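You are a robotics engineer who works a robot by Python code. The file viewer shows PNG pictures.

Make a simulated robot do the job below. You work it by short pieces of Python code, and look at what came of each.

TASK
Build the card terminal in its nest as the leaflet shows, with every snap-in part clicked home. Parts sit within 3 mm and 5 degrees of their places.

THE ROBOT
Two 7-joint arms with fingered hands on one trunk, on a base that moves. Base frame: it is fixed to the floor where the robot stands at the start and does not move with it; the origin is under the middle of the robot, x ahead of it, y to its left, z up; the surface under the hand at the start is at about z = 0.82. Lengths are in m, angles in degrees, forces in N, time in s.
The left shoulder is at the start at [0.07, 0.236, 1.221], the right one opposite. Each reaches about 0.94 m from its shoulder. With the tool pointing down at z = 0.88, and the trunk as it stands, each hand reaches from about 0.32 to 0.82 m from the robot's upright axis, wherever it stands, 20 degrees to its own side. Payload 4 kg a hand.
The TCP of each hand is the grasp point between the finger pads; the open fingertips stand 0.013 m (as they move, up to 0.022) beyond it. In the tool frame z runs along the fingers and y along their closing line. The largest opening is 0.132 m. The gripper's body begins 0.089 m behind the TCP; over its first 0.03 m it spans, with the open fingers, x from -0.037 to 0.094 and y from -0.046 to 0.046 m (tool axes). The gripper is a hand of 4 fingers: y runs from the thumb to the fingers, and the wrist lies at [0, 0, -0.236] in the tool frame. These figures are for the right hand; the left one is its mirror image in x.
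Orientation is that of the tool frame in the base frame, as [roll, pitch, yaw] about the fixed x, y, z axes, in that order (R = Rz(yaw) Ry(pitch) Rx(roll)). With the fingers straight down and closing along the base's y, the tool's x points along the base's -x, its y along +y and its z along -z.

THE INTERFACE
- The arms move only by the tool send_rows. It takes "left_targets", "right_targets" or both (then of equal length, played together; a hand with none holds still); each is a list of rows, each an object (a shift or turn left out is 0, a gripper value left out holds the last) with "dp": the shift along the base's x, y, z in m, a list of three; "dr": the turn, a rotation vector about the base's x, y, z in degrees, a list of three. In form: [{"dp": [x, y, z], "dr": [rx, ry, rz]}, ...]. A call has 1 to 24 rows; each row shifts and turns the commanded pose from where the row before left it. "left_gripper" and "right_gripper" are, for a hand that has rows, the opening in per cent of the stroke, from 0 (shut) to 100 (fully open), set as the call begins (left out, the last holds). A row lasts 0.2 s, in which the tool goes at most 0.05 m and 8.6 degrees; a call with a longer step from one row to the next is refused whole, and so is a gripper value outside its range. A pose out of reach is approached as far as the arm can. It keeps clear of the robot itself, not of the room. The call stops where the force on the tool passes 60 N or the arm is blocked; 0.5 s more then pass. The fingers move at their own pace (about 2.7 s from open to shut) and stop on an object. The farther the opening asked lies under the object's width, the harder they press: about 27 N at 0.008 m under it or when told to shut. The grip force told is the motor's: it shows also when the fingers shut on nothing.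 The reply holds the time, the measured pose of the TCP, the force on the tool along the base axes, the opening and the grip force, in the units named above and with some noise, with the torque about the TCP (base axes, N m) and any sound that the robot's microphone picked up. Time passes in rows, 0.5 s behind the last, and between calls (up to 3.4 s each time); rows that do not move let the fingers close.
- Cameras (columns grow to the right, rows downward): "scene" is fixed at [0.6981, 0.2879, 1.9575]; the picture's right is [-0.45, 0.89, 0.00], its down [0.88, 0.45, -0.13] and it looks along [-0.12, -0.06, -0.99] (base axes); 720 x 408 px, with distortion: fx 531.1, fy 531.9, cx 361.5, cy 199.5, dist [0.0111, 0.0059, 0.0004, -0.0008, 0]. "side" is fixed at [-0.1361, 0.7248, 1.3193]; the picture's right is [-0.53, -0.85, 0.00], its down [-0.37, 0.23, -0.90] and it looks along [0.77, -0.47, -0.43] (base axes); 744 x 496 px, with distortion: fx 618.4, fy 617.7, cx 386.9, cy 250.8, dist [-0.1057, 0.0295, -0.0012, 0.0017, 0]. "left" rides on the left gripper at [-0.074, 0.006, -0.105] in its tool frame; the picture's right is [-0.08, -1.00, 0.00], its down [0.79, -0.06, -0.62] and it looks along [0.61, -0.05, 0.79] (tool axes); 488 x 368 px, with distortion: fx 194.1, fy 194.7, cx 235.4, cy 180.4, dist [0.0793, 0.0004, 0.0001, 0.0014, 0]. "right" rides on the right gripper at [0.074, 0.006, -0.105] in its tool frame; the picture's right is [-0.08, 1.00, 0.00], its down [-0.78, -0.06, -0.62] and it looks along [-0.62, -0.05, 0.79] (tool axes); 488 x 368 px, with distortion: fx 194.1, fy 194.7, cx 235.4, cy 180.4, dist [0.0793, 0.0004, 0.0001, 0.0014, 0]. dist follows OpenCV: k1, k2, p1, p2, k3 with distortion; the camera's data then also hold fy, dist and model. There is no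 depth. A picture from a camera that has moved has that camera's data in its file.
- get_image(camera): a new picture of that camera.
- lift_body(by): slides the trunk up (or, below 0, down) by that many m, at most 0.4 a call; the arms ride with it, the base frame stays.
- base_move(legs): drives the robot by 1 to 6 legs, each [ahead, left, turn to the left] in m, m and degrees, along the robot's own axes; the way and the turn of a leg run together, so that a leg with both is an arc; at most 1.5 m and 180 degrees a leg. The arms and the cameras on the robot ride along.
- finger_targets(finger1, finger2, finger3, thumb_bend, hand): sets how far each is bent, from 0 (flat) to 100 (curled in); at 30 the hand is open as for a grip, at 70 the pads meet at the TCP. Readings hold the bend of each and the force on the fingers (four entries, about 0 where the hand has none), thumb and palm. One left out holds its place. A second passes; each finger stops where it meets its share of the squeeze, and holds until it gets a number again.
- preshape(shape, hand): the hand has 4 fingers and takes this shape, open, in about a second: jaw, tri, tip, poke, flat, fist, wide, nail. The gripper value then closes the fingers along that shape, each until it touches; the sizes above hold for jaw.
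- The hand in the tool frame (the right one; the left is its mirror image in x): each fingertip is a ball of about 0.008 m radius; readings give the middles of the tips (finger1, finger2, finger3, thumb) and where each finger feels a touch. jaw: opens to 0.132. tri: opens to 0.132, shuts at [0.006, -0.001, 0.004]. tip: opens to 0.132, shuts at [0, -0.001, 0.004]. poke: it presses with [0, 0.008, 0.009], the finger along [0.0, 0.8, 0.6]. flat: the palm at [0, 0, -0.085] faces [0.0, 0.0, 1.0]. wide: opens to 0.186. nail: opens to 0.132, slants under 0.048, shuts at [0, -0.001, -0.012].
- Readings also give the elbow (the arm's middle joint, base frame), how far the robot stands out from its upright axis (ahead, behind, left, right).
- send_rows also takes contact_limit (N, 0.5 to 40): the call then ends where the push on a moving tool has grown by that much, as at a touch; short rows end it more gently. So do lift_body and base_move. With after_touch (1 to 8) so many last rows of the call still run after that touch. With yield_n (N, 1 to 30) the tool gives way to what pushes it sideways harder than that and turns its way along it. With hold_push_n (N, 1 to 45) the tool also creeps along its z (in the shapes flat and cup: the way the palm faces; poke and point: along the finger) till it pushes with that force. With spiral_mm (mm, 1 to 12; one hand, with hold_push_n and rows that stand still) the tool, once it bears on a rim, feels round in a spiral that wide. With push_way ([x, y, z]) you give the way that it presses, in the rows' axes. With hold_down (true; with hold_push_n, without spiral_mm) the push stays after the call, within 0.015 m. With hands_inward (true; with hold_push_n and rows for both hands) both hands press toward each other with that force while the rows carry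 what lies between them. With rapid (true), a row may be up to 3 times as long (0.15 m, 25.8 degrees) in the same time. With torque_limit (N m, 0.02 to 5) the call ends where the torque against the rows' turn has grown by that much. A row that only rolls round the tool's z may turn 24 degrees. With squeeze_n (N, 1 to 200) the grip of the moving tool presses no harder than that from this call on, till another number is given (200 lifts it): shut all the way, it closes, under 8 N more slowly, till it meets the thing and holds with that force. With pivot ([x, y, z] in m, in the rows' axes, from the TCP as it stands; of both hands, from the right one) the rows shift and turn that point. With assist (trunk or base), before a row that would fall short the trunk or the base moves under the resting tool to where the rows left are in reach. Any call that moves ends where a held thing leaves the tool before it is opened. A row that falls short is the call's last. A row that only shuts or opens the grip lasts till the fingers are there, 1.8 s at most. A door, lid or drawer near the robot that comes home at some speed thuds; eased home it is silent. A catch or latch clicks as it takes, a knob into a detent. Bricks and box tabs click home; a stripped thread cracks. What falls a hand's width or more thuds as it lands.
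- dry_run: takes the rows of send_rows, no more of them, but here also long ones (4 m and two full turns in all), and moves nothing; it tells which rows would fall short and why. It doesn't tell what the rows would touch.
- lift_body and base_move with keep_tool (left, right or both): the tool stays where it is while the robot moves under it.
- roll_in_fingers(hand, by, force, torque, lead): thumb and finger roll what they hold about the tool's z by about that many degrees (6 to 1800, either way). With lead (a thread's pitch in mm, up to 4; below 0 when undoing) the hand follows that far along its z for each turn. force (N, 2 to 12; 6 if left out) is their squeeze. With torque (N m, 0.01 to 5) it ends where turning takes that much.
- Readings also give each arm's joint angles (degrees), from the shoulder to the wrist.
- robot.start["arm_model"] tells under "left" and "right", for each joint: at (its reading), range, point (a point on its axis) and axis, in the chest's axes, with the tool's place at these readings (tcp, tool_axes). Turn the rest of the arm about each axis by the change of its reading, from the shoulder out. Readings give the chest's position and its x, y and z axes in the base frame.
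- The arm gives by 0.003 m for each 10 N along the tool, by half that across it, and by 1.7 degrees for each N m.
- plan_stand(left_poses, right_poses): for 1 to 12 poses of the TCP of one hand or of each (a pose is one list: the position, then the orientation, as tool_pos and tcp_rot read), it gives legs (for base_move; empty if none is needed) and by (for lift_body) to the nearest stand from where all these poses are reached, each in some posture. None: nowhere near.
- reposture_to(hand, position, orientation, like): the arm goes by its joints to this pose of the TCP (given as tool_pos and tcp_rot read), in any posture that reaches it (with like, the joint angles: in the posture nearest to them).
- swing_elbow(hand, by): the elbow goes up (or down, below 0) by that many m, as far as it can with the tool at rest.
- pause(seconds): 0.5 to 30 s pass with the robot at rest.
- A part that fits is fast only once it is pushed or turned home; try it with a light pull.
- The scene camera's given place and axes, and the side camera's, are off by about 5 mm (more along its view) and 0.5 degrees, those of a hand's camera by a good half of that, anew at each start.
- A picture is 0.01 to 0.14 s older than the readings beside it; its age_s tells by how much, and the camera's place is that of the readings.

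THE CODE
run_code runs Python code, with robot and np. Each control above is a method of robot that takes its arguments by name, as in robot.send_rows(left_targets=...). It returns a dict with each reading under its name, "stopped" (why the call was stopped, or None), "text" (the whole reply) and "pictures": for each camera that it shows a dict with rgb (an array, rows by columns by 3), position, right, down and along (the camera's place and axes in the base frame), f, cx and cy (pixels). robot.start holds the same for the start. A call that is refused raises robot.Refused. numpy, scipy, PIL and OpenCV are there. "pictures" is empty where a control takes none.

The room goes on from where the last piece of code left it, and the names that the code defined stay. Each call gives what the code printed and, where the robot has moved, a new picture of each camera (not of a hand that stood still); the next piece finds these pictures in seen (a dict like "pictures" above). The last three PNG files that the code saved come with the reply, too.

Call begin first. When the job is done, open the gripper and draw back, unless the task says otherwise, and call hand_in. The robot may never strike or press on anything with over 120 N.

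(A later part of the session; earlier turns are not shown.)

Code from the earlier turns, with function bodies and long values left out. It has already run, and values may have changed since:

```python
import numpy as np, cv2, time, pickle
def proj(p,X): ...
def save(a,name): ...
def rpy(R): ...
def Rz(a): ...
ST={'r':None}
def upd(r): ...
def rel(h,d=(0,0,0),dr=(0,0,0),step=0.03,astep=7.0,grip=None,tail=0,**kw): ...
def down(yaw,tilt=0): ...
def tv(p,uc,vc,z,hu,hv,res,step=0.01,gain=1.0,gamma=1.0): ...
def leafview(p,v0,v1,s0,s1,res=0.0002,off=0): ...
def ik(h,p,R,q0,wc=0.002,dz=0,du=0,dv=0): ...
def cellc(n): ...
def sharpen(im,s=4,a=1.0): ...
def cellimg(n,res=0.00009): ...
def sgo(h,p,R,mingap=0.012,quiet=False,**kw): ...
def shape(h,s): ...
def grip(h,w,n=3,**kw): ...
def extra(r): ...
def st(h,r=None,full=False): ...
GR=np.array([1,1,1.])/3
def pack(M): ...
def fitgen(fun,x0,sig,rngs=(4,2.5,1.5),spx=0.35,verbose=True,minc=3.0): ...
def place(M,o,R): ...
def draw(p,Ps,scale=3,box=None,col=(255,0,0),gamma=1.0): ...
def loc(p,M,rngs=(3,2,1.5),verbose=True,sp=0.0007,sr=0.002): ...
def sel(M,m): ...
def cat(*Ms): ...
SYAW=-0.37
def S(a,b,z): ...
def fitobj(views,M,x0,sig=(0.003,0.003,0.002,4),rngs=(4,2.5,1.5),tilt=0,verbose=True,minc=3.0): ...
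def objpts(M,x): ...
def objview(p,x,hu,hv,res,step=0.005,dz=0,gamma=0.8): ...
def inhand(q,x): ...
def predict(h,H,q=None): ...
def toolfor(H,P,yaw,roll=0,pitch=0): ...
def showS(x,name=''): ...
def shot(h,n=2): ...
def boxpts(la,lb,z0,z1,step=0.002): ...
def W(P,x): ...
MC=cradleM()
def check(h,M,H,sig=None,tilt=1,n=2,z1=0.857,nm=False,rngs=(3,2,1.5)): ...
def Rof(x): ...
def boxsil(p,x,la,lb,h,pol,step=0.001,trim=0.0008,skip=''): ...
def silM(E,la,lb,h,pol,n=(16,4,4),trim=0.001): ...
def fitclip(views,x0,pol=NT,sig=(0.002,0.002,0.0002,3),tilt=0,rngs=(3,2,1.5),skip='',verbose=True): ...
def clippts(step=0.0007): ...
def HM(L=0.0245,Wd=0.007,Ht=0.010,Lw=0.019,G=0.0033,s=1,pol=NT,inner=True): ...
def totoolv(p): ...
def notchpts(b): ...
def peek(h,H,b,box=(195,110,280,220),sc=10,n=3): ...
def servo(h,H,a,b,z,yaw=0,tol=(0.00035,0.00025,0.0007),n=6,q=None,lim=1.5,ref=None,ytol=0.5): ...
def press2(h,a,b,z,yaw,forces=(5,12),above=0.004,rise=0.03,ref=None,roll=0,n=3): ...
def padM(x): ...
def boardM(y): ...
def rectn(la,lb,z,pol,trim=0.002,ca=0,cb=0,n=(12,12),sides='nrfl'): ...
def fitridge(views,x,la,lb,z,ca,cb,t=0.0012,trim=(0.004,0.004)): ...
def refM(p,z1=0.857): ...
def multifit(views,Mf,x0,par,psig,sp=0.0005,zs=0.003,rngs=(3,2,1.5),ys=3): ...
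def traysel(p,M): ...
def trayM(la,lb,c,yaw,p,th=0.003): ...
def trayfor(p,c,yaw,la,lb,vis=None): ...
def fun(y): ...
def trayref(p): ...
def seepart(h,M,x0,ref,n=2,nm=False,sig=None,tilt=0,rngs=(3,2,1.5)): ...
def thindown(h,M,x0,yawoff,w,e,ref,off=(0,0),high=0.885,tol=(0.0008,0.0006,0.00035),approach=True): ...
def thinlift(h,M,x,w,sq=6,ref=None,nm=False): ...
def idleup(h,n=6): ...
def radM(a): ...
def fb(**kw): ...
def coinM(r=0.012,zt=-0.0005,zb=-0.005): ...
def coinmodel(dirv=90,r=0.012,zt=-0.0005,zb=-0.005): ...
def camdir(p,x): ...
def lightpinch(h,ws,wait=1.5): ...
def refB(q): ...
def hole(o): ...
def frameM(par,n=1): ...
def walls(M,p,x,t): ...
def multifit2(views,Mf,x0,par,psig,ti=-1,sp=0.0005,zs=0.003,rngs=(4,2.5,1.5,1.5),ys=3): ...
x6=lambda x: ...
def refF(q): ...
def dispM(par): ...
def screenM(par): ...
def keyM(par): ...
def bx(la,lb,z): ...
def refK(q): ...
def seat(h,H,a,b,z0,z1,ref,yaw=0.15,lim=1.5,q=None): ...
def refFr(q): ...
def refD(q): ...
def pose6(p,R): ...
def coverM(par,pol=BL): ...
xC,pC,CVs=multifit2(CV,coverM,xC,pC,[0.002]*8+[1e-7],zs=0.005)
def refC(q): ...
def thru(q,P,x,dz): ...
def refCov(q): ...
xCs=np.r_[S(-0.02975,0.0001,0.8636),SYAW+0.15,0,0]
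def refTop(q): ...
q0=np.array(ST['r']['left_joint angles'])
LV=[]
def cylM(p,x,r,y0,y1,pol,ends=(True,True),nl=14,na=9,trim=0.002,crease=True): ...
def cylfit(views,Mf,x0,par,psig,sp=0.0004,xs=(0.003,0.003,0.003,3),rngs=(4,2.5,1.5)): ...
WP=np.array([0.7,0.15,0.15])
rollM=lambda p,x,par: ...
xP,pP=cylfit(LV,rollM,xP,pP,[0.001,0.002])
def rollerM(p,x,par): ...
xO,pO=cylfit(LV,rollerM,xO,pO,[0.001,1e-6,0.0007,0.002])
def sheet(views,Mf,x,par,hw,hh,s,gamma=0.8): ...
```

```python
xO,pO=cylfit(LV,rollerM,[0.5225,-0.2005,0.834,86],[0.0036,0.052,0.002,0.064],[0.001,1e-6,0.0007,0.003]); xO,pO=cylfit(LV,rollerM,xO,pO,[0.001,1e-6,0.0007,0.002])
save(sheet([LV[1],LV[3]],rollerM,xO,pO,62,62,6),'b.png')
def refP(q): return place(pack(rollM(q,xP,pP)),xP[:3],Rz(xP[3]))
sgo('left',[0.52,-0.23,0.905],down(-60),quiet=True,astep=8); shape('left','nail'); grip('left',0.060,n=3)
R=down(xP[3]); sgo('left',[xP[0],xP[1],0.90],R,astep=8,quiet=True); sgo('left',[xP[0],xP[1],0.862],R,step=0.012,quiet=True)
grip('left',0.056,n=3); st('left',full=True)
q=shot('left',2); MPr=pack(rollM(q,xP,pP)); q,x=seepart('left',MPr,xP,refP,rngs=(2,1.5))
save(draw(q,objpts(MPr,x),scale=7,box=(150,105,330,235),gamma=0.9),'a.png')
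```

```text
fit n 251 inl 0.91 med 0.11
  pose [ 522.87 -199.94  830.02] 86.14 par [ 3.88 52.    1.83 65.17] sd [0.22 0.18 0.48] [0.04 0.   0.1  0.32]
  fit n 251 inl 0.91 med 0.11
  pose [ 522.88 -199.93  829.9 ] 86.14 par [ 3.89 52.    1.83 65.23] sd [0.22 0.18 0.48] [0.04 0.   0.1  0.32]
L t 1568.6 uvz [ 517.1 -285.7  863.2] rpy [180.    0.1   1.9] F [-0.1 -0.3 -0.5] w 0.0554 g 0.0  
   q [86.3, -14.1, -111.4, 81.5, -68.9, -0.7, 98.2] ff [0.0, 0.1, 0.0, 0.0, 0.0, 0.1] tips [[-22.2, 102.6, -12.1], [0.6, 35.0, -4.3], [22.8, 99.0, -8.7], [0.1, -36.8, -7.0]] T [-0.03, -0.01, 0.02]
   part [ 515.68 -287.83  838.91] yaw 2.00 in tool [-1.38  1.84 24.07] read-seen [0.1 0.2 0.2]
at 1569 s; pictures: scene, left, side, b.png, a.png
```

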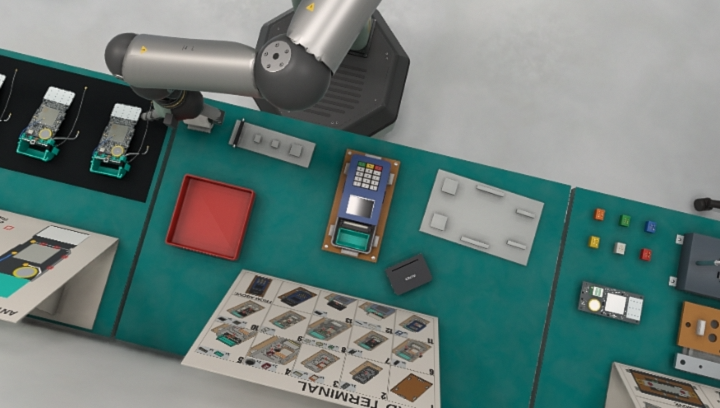

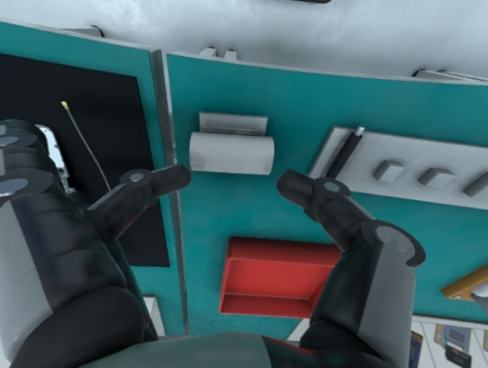

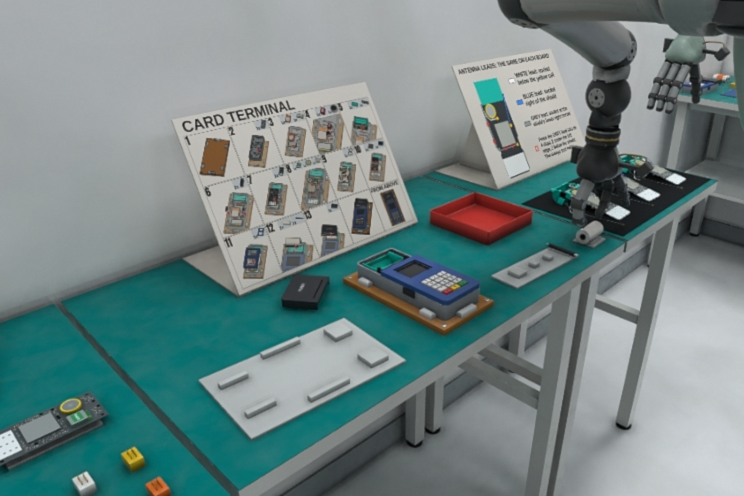

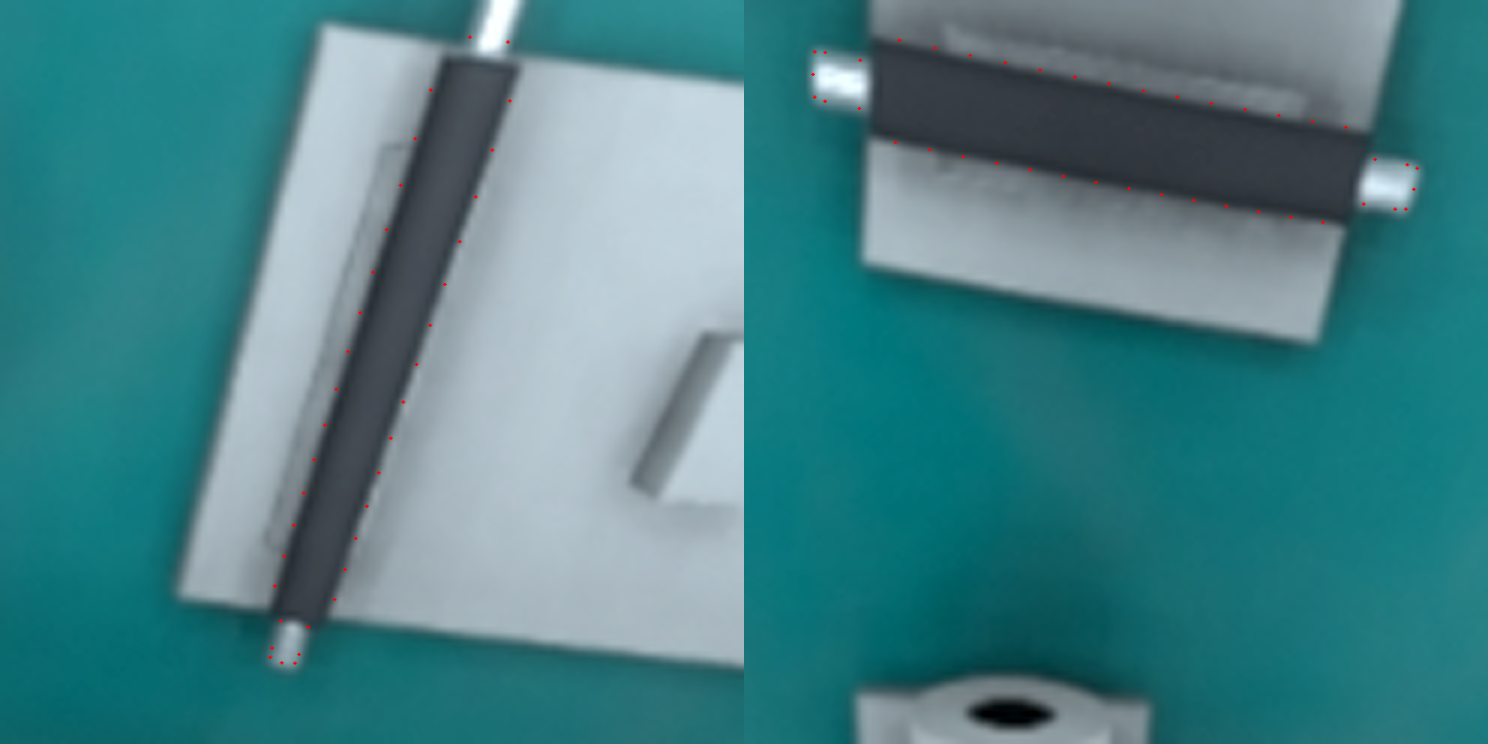

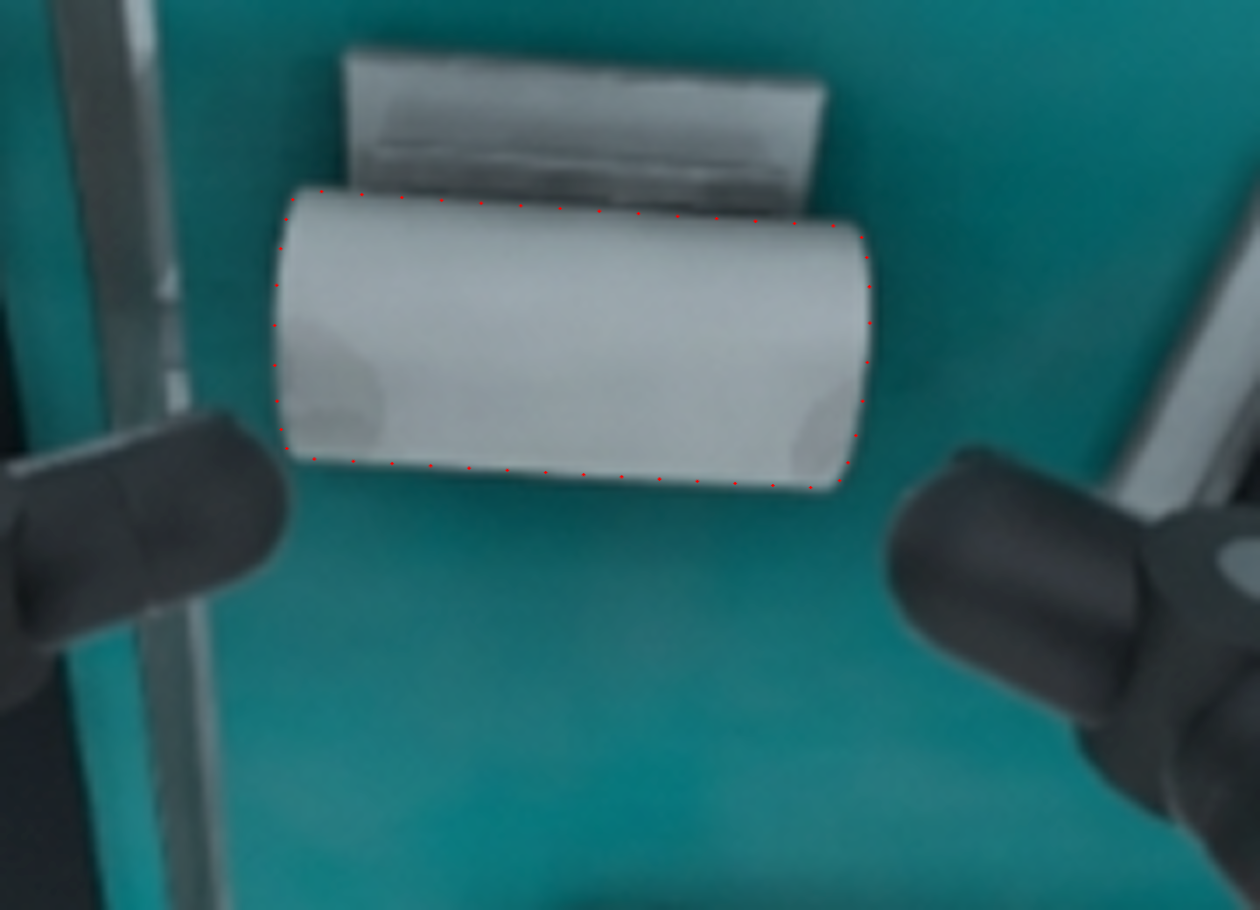

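```python
q,x=thindown('left',MPr,xP,0,0.056,-0.0132,refP,off=(0,0.0),approach=False,tol=(0.0007,0.0008,0.0005))
st('left',full=True)
grip('left',0.044,n=4,squeeze_n=6); upd(robot.pause(seconds=0.6)); st('left',full=True); print(ST['r'].get('left_touch'),ST['r']['left_bend'])
q0=shot('left',2); MPr=pack(rollM(q0,xP,pP)); q0,x=seepart('left',MPr,x,refP,rngs=(2,1.5)); H=inhand(q0,x)
save(draw(q0,objpts(MPr,x),scale=7,box=(150,115,330,245),gamma=0.9),'a.png')
```

```text
part [ 515.68 -287.83  838.91] yaw 2.02 in tool [-1.37  1.83 24.08] read-seen [0.1 0.2 0.2]
   part [ 515.62 -287.84  838.92] yaw 2.01 in tool [-0.49  0.15  9.15] read-seen [-0.8 -0.5  0.2]
   part [ 515.64 -287.87  838.92] yaw 2.03 in tool [ 0.66 -0.59  9.86] read-seen [-0.4 -0.1  0.5]
L t 1571.3 uvz [ 514.6 -288.5  849.3] rpy [180.    0.1   1.9] F [-0.1  0.3  0.1] w 0.0557 g 0.1  
   q [84.6, -15.0, -112.6, 79.7, -68.0, -1.5, 97.5] ff [0.1, 0.0, 0.0, 0.0, 0.1, 0.0] tips [[-22.2, 102.6, -12.1], [-0.7, 35.9, -4.9], [23.0, 102.9, -12.5], [0.2, -38.0, -6.9]] T [0.01, 0.01, -0.02]
L t 1573.7 uvz [ 514.6 -288.5  849.5] rpy [180.    0.1   1.9] F [-0.1  0.2  1. ] w 0.0482 g 5.8  
   q [84.7, -15.0, -112.6, 79.7, -68.1, -1.5, 97.5] ff [0.1, 4.8, 0.0, 0.1, 5.6, 0.0] tips [[-23.0, 79.4, 4.4], [-0.1, 31.0, -11.2], [22.8, 77.0, 3.8], [0.6, -33.9, -9.8]] T [0.03, 0.03, -0.01]
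[None, [0.0002, 0.0282, -0.0024], None, [0.0011, -0.0289, -0.0009]] [25.0, 60.0, 26.0, 42.0]
   part [ 515.61 -287.8   838.92] yaw 2.44 in tool [ 0.76 -1.09  9.97] read-seen [-0.3  0.4  0.6]
at 1574 s; pictures: scene, left, side, a.png
```

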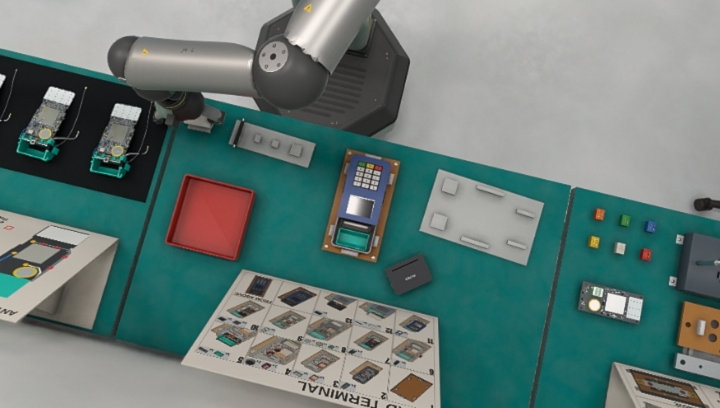

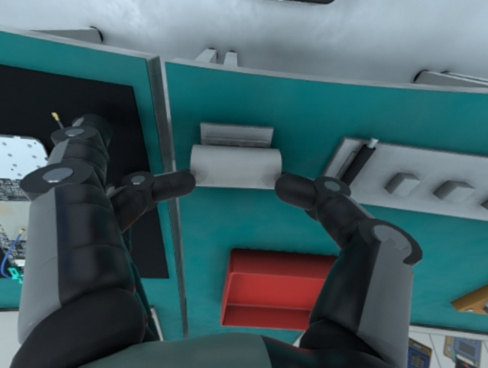

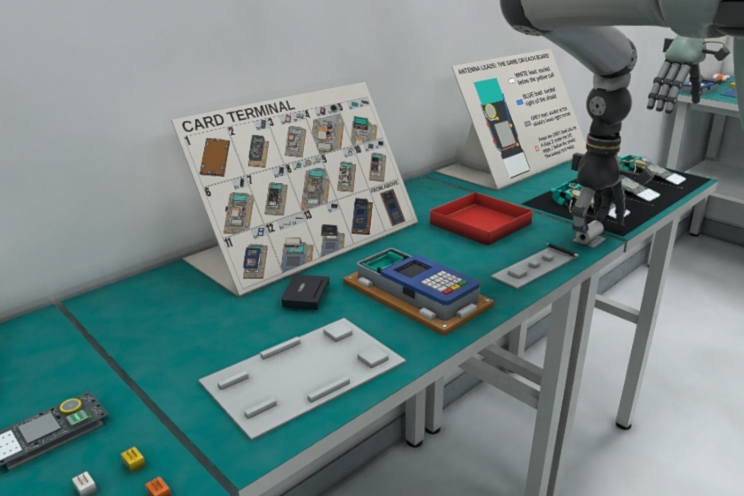

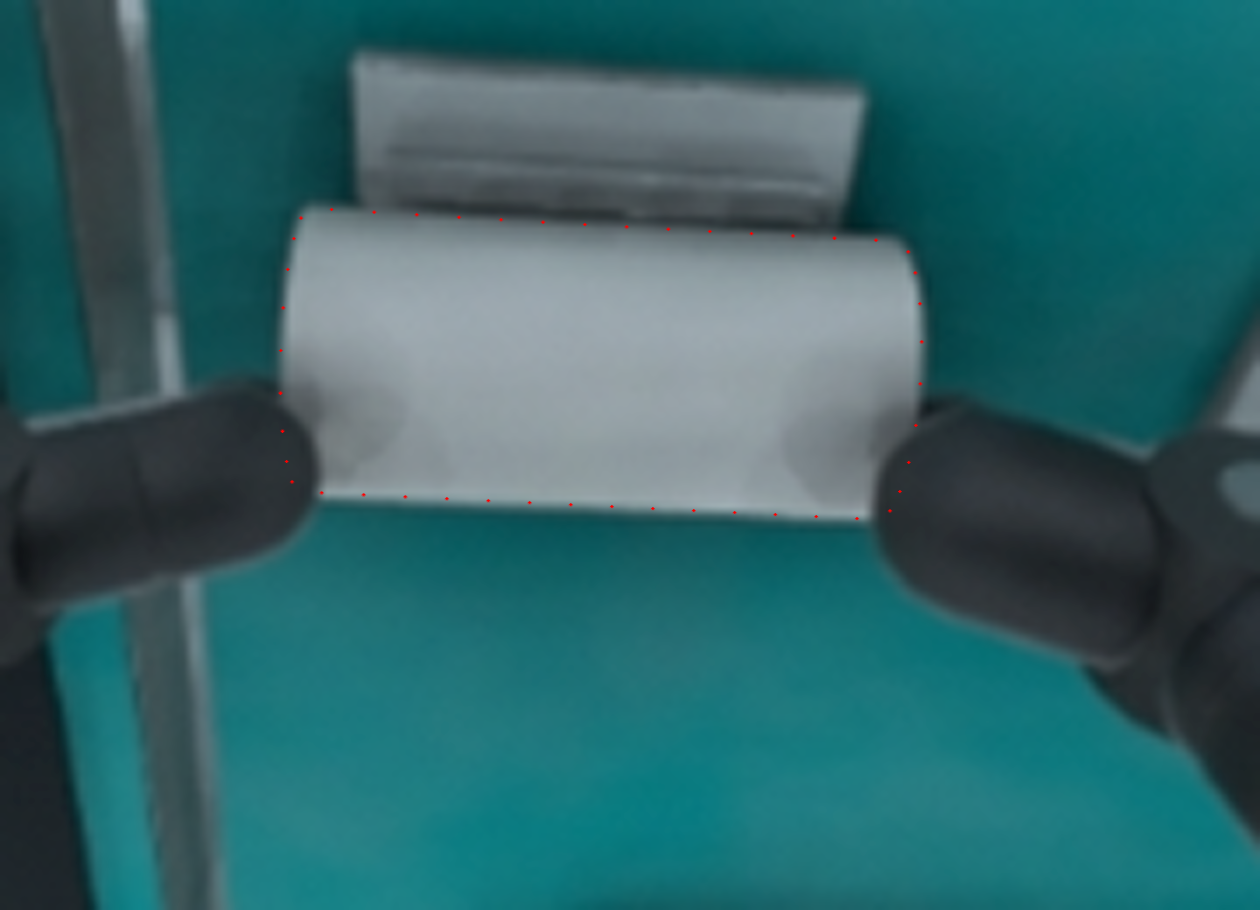

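```python
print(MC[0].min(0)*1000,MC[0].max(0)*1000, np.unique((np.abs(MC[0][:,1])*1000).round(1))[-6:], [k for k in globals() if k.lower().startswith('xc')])
rel('left',[0,0,0.005],step=0.001); upd(robot.pause(seconds=1.0)); st('left',full=True); print(ST['r'].get('left_touch'))
q=shot('left',2); x=fitobj([q],MPr,predict('left',H,q),sig=(0.002,0.002,0.0005,2),rngs=(2,1.5)); print(inhand(q,x)[0]*1000,H[0]*1000)
ff=ST['r']['left_finger forces']
if ff[1]>2.5 and ff[4]>2.5 and np.abs(inhand(q,x)[0]-H[0]).max()<0.0008:
    rel('left',[0,0,0.010],step=0.003); rel('left',[0,0,0.040],step=0.006); st('left',full=True)
    p,R=toolfor(H,S(0.076,0.0,0.895),SYAW,0,0); print(rpy(R))
    sgo('left',[0.58,-0.08,0.905],R,step=0.014,astep=3,quiet=True)
    sgo('left',p,R,step=0.012,astep=3,quiet=True); st('left',full=True)
    sgo('left',p-[0,0,0.017],R,step=0.004,astep=3,quiet=True); st('left')
    def refRoll(q):
        R0=refTop(q); x=predict('left',H,q); P=W(boxpts(0.031,0.061,-0.014,0.014,step=0.01),x); uv=proj(q,P); m=np.zeros(q['rgb'].shape[:2],np.uint8); cv2.fillConvexPoly(m,cv2.convexHull(np.round(uv).astype(np.int32)),1)
        M=cat(R0,place(coverM(pC,pol=None),xCs[:3],Rz(xCs[3])))
        u=np.nan_to_num(proj(q,M[0]),nan=-1); ins=m[np.clip(u[:,1].astype(int),0,367),np.clip(u[:,0].astype(int),0,487)]>0
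        return sel(M,~ins)
    q=shot('left',2); q=loc(q,refRoll(q)); x=fitobj([q],MPr,predict('left',H,q),sig=(0.002,0.002,0.0003,2),rngs=(2,1.5)); showS(x,'roll'); print(inhand(q,x)[0]*1000)
    save(draw(q,np.vstack([objpts(MPr,x),refRoll(q)[0]]),scale=4,box=(130,0,350,250),gamma=0.8),'a.png')
```

```text
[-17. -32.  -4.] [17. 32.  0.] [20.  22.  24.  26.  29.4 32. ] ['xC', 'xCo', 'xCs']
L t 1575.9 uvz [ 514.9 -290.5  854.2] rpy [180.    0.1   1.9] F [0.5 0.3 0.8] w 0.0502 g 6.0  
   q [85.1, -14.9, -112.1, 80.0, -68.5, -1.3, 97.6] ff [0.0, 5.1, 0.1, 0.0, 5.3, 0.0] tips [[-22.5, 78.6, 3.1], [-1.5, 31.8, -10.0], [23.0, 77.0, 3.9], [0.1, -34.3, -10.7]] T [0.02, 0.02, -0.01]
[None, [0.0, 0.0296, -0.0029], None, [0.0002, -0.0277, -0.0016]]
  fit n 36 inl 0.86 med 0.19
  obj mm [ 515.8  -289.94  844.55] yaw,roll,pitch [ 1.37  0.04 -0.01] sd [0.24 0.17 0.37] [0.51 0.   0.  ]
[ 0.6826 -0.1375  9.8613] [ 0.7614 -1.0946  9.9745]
at 1576 s; pictures: scene, left, side
```

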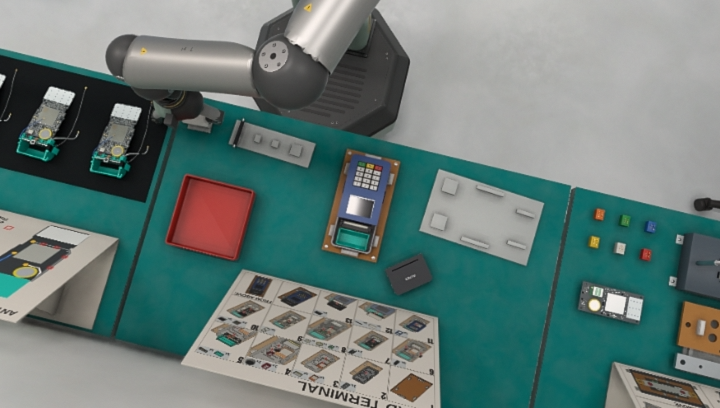

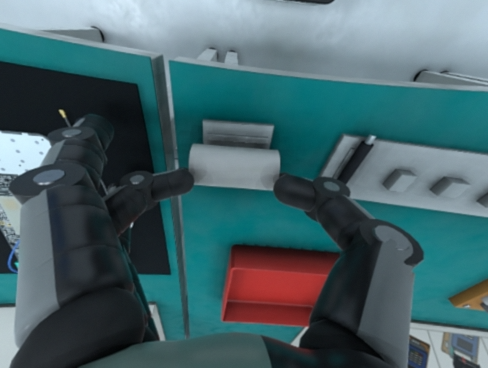

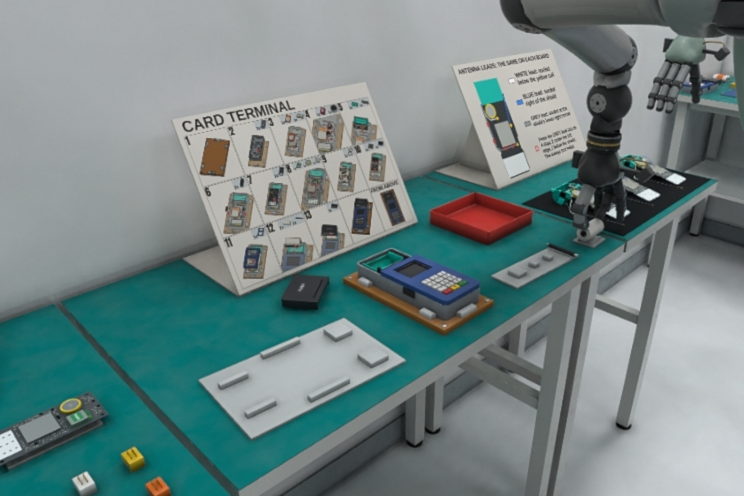

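```python
H=inhand(q,x); upd(robot.pause(seconds=2.0)); st('left',full=True)
q=shot('left',2); x=fitobj([q],MPr,predict('left',H,q),sig=(0.002,0.002,0.0005,2),rngs=(2,1.5)); print(inhand(q,x)[0]*1000,H[0]*1000)
def refRoll(q):
    R0=refTop(q); x=predict('left',H,q); P=W(boxpts(0.031,0.061,-0.014,0.014,step=0.01),x); uv=proj(q,P); m=np.zeros(q['rgb'].shape[:2],np.uint8); cv2.fillConvexPoly(m,cv2.convexHull(np.round(uv).astype(np.int32)),1)
    M=cat(R0,place(coverM(pC,pol=None),xCs[:3],Rz(xCs[3])))
    u=np.nan_to_num(proj(q,M[0]),nan=-1); ins=m[np.clip(u[:,1].astype(int),0,367),np.clip(u[:,0].astype(int),0,487)]>0
    return sel(M,~ins)
ff=ST['r']['left_finger forces']
if ff[1]>2.5 and ff[4]>2.5 and np.abs(inhand(q,x)[0]-H[0]).max()<0.0008:
    H=inhand(q,x)
    rel('left',[0,0,0.010],step=0.003); rel('left',[0,0,0.040],step=0.006); st('left',full=True)
    p,R=toolfor(H,S(0.076,0.0,0.895),SYAW,0,0); print(rpy(R))
    sgo('left',[0.58,-0.08,0.905],R,step=0.014,astep=3,quiet=True)
    sgo('left',p,R,step=0.012,astep=3,quiet=True); st('left',full=True)
    sgo('left',p-[0,0,0.017],R,step=0.004,astep=3,quiet=True); st('left')
    q=shot('left',2); q=loc(q,refRoll(q)); x=fitobj([q],MPr,predict('left',H,q),sig=(0.002,0.002,0.0003,2),rngs=(2,1.5)); showS(x,'roll'); print(inhand(q,x)[0]*1000)
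    save(draw(q,np.vstack([objpts(MPr,x),refRoll(q)[0]]),scale=4,box=(130,0,350,250),gamma=0.8),'a.png')
```

```text
L t 1577.9 uvz [ 514.9 -290.5  854.2] rpy [180.    0.1   1.9] F [ 1.   0.2 -0.5] w 0.0502 g 6.3  
   q [85.1, -14.9, -112.1, 80.0, -68.5, -1.3, 97.6] ff [0.0, 5.3, 0.1, 0.0, 5.5, 0.0] tips [[-22.5, 78.6, 3.1], [-1.3, 31.5, -9.2], [23.0, 77.0, 3.9], [0.1, -34.3, -10.7]] T [-0.01, 0.04, 0.04]
  fit n 36 inl 0.89 med 0.24
  obj mm [ 515.73 -289.85  844.67] yaw,roll,pitch [ 1.16  0.04 -0.01] sd [0.25 0.18 0.38] [0.49 0.   0.  ]
[ 0.6142 -0.2285  9.7429] [ 0.6826 -0.1375  9.8613]
L t 1580.9 uvz [ 513.8 -290.6  903.8] rpy [180.    0.1   1.9] F [-0.2  0.5  0.9] w 0.0496 g 5.8  
   q [89.5, -13.3, -107.0, 84.5, -72.9, 1.0, 100.1] ff [0.0, 5.4, 0.0, 0.1, 5.5, 0.1] tips [[-22.6, 77.2, 3.9], [-0.5, 31.9, -10.0], [23.0, 77.0, 3.9], [0.1, -34.3, -10.7]] T [-0.01, -0.02, 0.01]
[179.8948   0.0456   0.3644]
L t 1588.9 uvz [691.   93.7 903.2] rpy [179.9   0.1   0.3] F [-0.8  0.3 -0.6] w 0.0495 g 5.7  
   q [98.9, 32.8, -122.8, 86.8, -62.3, 9.0, 54.5] ff [0.0, 5.3, 0.0, 0.0, 5.2, 0.1] tips [[-22.6, 77.2, 3.9], [-0.5, 31.9, -10.0], [23.0, 77.0, 3.9], [0.1, -34.3, -10.7]] T [0.0, 0.01, -0.01]
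L t 1590.1 uvz [689.8  95.1 888.2] rpy [179.9   0.1   0.2] F [-0.1  0.   0.3] w 0.0495 g 6.1  
  fit n 182 inl 0.65 med 0.28
  loc mm [-0.02  0.22  0.36] deg [-0.15  0.03 -0.01] sd [0.11 0.14 0.17]
  fit n 37 inl 0.78 med 0.18
  obj mm [691.56  95.72 879.14] yaw,roll,pitch [-0.88 -0.17  0.09] sd [0.21 0.16 0.26] [0.51 0.   0.  ]
roll in shell frame mm [ 77.36   1.12 879.14] yaw -0.51 roll -0.2 pitch 0.1
[ 0.7439 -0.5036  9.6795]
at 1590 s; pictures: scene, left, side, a.png
```

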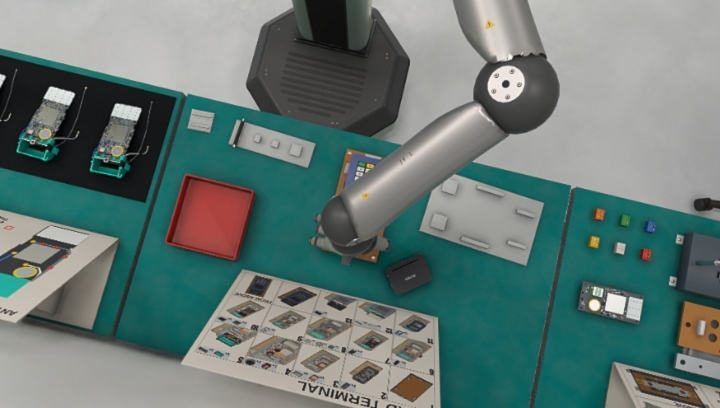

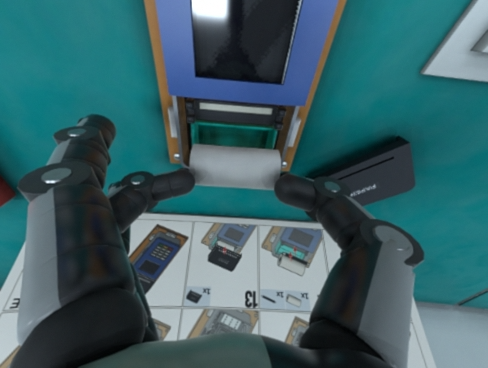

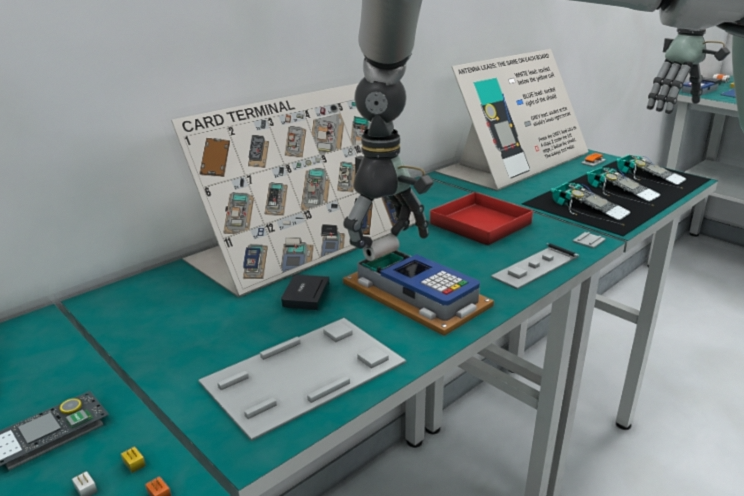

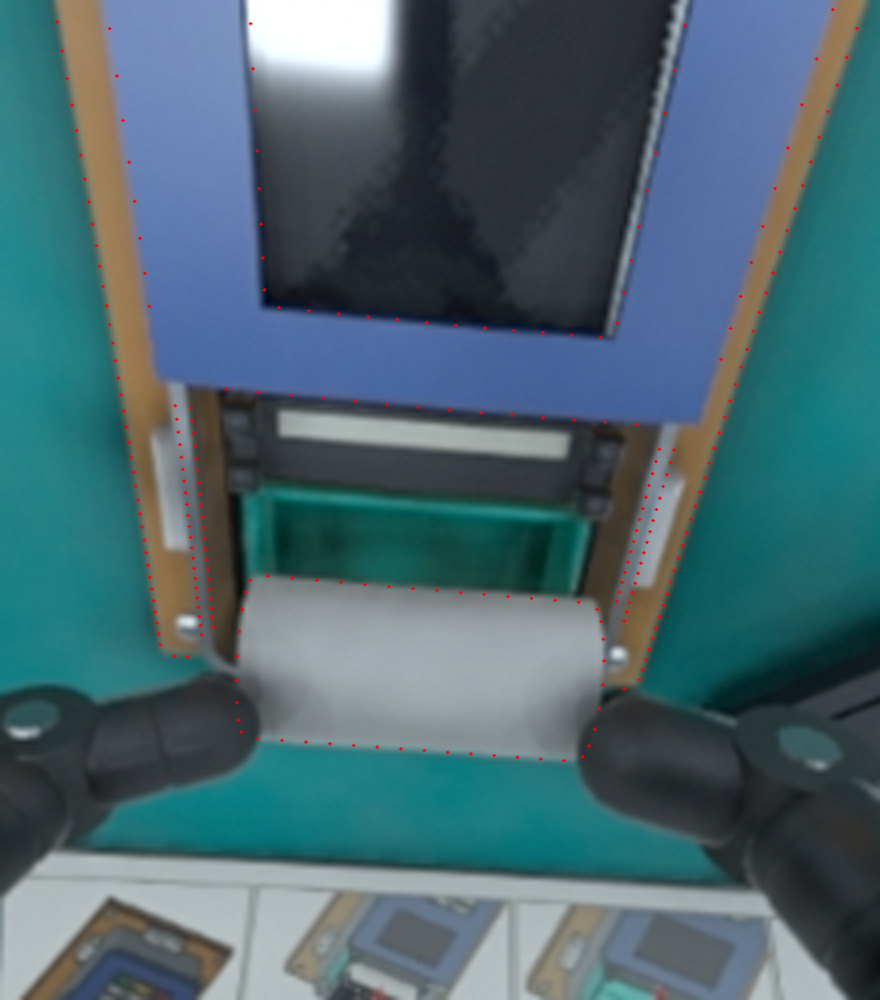

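```python
import inspect
st('left',full=True)
qq=shot('left',2)
print(qq.keys())
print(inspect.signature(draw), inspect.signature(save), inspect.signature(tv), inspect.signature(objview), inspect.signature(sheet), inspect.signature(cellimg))
from PIL import Image
Image.fromarray(np.clip(qq['rgb'],0,255).astype(np.uint8)).resize((976*1,736*1),Image.LANCZOS).save('a.png')
try:
    c=[cellimg(12),cellimg(13)]
    print(type(c[0]), getattr(c[0],'shape',None))
    Image.fromarray(np.hstack([np.array(k) for k in c]).astype(np.uint8)).save('b.png')
except Exception as e: print(e)
```

```text
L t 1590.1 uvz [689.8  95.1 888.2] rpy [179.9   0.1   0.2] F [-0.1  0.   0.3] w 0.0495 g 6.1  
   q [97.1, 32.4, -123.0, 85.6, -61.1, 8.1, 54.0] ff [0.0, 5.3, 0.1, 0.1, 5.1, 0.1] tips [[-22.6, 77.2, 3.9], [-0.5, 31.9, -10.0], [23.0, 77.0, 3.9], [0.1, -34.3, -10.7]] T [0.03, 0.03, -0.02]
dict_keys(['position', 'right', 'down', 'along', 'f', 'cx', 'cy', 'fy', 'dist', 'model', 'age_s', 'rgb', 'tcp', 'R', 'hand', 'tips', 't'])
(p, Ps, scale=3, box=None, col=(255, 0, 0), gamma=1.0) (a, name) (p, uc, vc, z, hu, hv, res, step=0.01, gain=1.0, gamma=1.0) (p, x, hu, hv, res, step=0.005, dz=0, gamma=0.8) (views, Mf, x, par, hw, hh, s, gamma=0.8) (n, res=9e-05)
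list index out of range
at 1590 s; pictures: a.png
```

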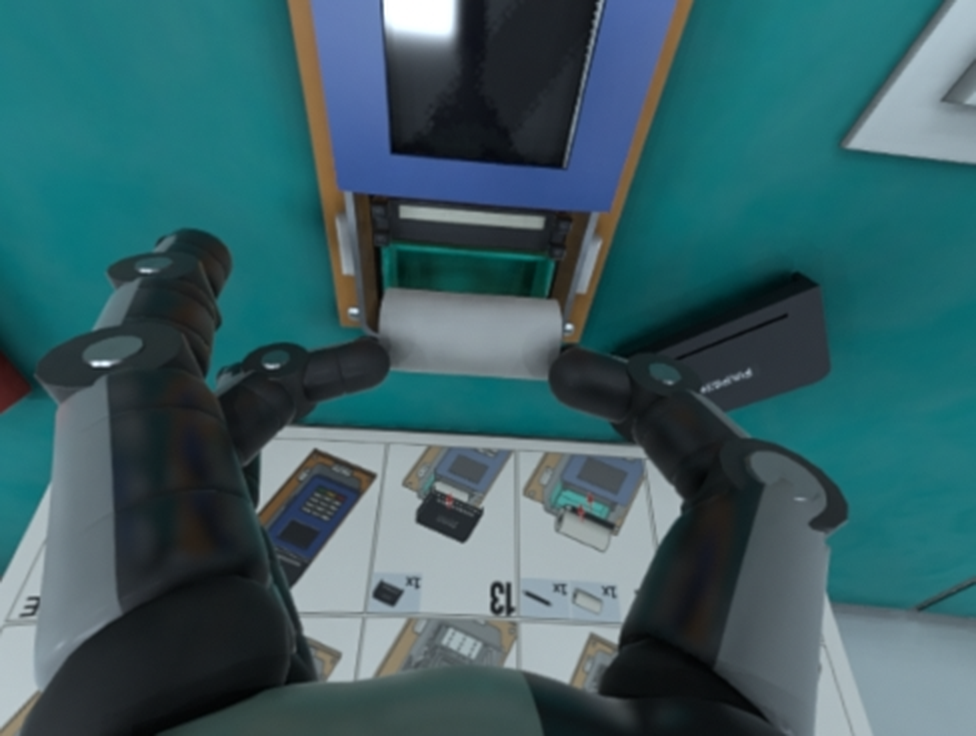

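```python
ims=[]
for n in (11,12,13,14):
    try:
        c=cellimg(n); print(n,type(c),getattr(c,'shape',None)); 
        ims.append(c)
    except Exception as e: print(n,repr(e))
```

```text
11 IndexError('list index out of range')
12 IndexError('list index out of range')
13 IndexError('list index out of range')
14 IndexError('list index out of range')
at 1590 s; pictures: none, as the robot has not moved
```

```python
import os
def cell_from(p,n,res=0.00012):
    v,s=cellc(n)
    im=leafview(p,v+0.044,v-0.044,s-0.047,s+0.047,res)
    return np.clip(im.astype(np.float32)*1.2,0,255).astype(np.uint8)
for nm in ['P0','CL','CR','VW','V','SV','PV']:
    v=globals()[nm]
    print(nm,type(v),len(v), (list(v.keys())[:20] if isinstance(v,dict) else ''))
save(np.hstack([sharpen(cell_from(qq,n),5,0.8) for n in (12,13,14)]),'a.png')
```

```text
P0 <class 'dict'> 4 ['scene', 'right', 'left', 'side']
CL <class 'list'> 27 
CR <class 'list'> 17 
VW <class 'list'> 44 
V <class 'list'> 44 
SV <class 'list'> 6 
PV <class 'list'> 5
at 1590 s; pictures: none, as the robot has not moved
```

View /tmp/a.png

```text
The path /tmp/a.png does not exist. Please provide a valid path.
```

```python
im=np.hstack([sharpen(cell_from(qq,n,0.00016),4,0.8) for n in (12,13,14)])
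print(im.shape, os.getcwd())
Image.fromarray(im).save('a.png')
```

```text
(587, 1647, 3) /workdir/runs/start0
at 1590 s; pictures: a.png
```

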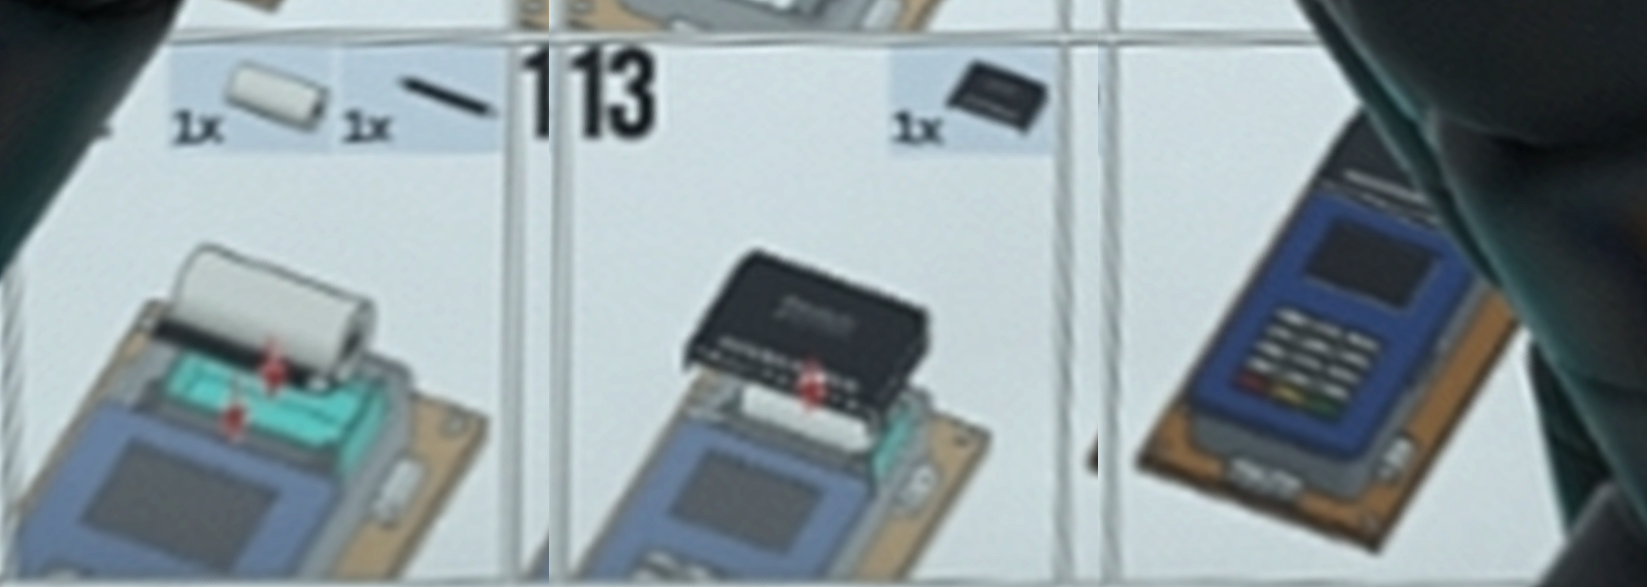

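```python
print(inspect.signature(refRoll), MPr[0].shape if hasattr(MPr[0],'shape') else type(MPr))
showS(x,'last')
H=inhand(q,x); print((H[0]*1000).round(2), rpy(H[1]))
q,x=servo('left',H,0.076,0,0.8725,yaw=0,ref=refRoll,lim=1.3)
q,x2=seepart('left',MPr,x,refRoll); showS(x2,'seen')
im=draw(q,[objpts(MPr,x2)] if False else [],scale=3) if False else None
Image.fromarray(np.clip(q['rgb'],0,255).astype(np.uint8)[70:230,140:330]).resize((190*6,160*6),Image.LANCZOS).save('a.png')
```

```text
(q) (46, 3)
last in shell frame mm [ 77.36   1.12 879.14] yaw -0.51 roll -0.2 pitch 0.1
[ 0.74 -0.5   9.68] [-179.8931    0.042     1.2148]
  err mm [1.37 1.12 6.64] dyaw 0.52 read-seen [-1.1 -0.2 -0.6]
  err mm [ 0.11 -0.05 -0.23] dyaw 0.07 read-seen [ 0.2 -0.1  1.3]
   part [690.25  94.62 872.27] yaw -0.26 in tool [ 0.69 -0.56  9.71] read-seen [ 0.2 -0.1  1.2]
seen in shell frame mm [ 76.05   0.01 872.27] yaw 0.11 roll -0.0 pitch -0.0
at 1591 s; pictures: scene, left, side, a.png
```

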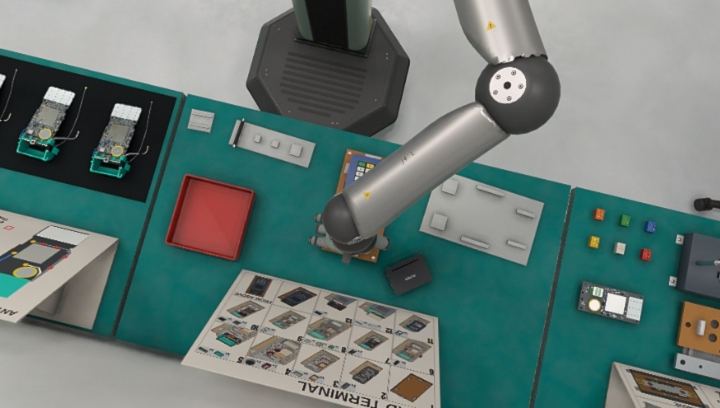

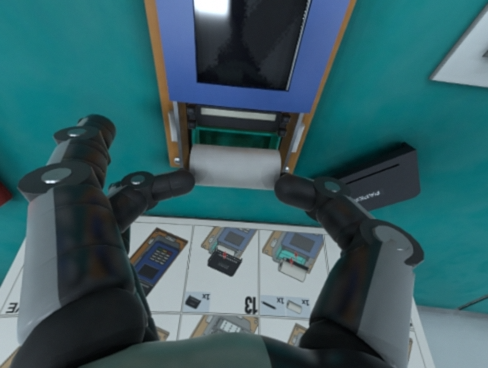

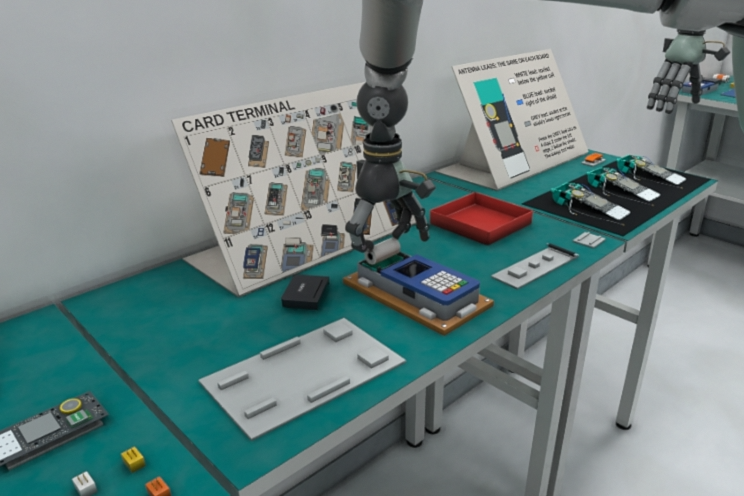

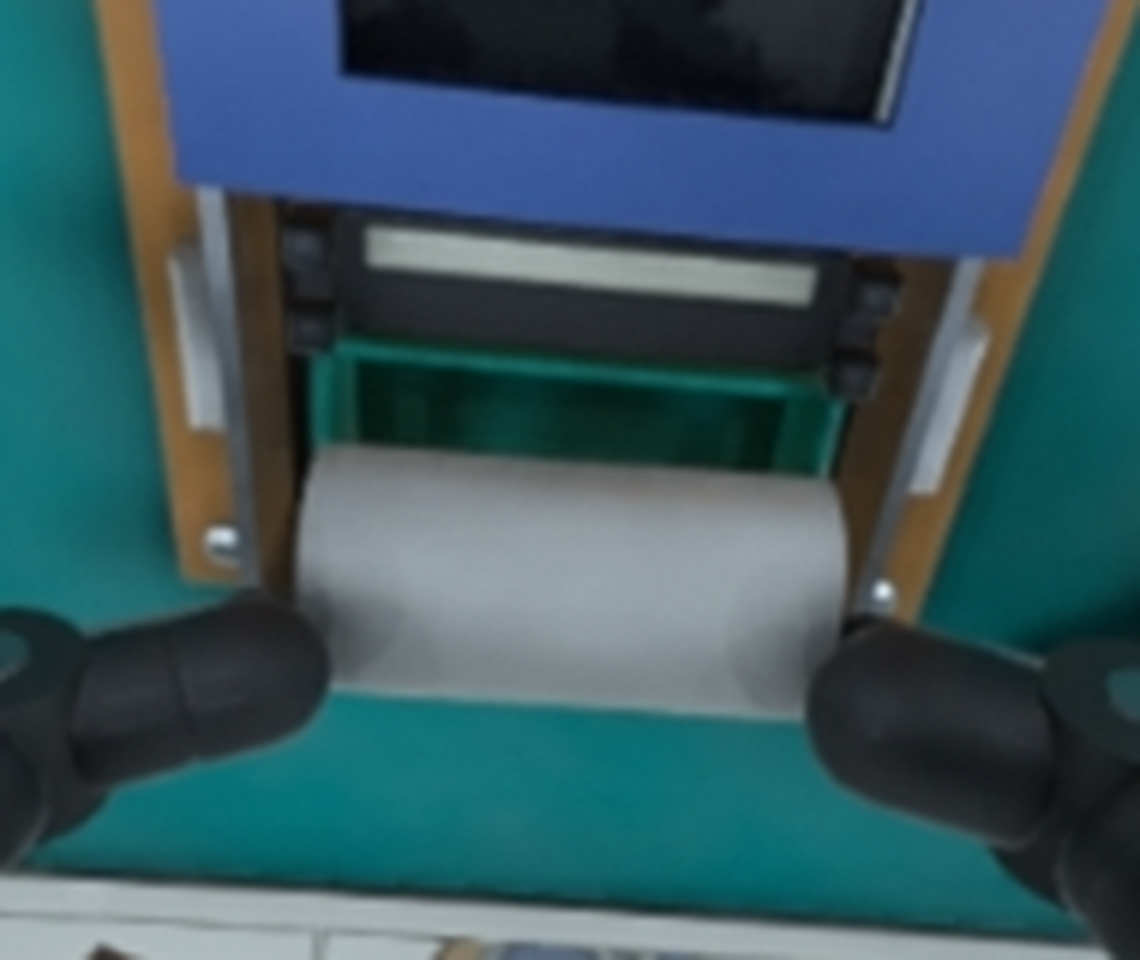

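```python
H=inhand(q,x2)
r=rel('left',S(0.076,0,0.861)-x2[:3],step=0.0012,contact_limit=1.3,tail=1); st('left',full=True)
q=shot('left',2); q=loc(q,refRoll(q),verbose=False); x=predict('left',H,q); showS(x,'pred')
x2=fitobj([q],MPr,x[:4],sig=(0.0015,0.0015,0.0001,2),tilt=0,verbose=False); showS(x2,'seen')
Image.fromarray(np.clip(q['rgb'],0,255).astype(np.uint8)[70:230,140:330]).resize((190*5,160*5),Image.LANCZOS).save('a.png')
```

```text
L t 1593.5 uvz [689.1  92.6 872. ] rpy [179.7  -0.6   0.8] F [-0.3  0.5 -0.1] w 0.0481 g 6.2  
   q [95.1, 32.5, -123.0, 85.4, -59.4, 6.4, 54.4] ff [0.1, 5.9, 0.1, 0.0, 5.8, 0.0] tips [[-22.6, 77.2, 3.9], [-0.7, 31.2, -11.4], [23.0, 77.0, 3.9], [-0.2, -35.0, -11.4]] T [-0.03, -0.01, 0.0]
pred in shell frame mm [ 75.28  -1.07 862.12] yaw 0.22 roll 0.2 pitch 0.0
seen in shell frame mm [ 75.49  -0.44 862.13] yaw 1.14 roll -0.0 pitch -0.0
at 1594 s; pictures: scene, left, side, a.png
```

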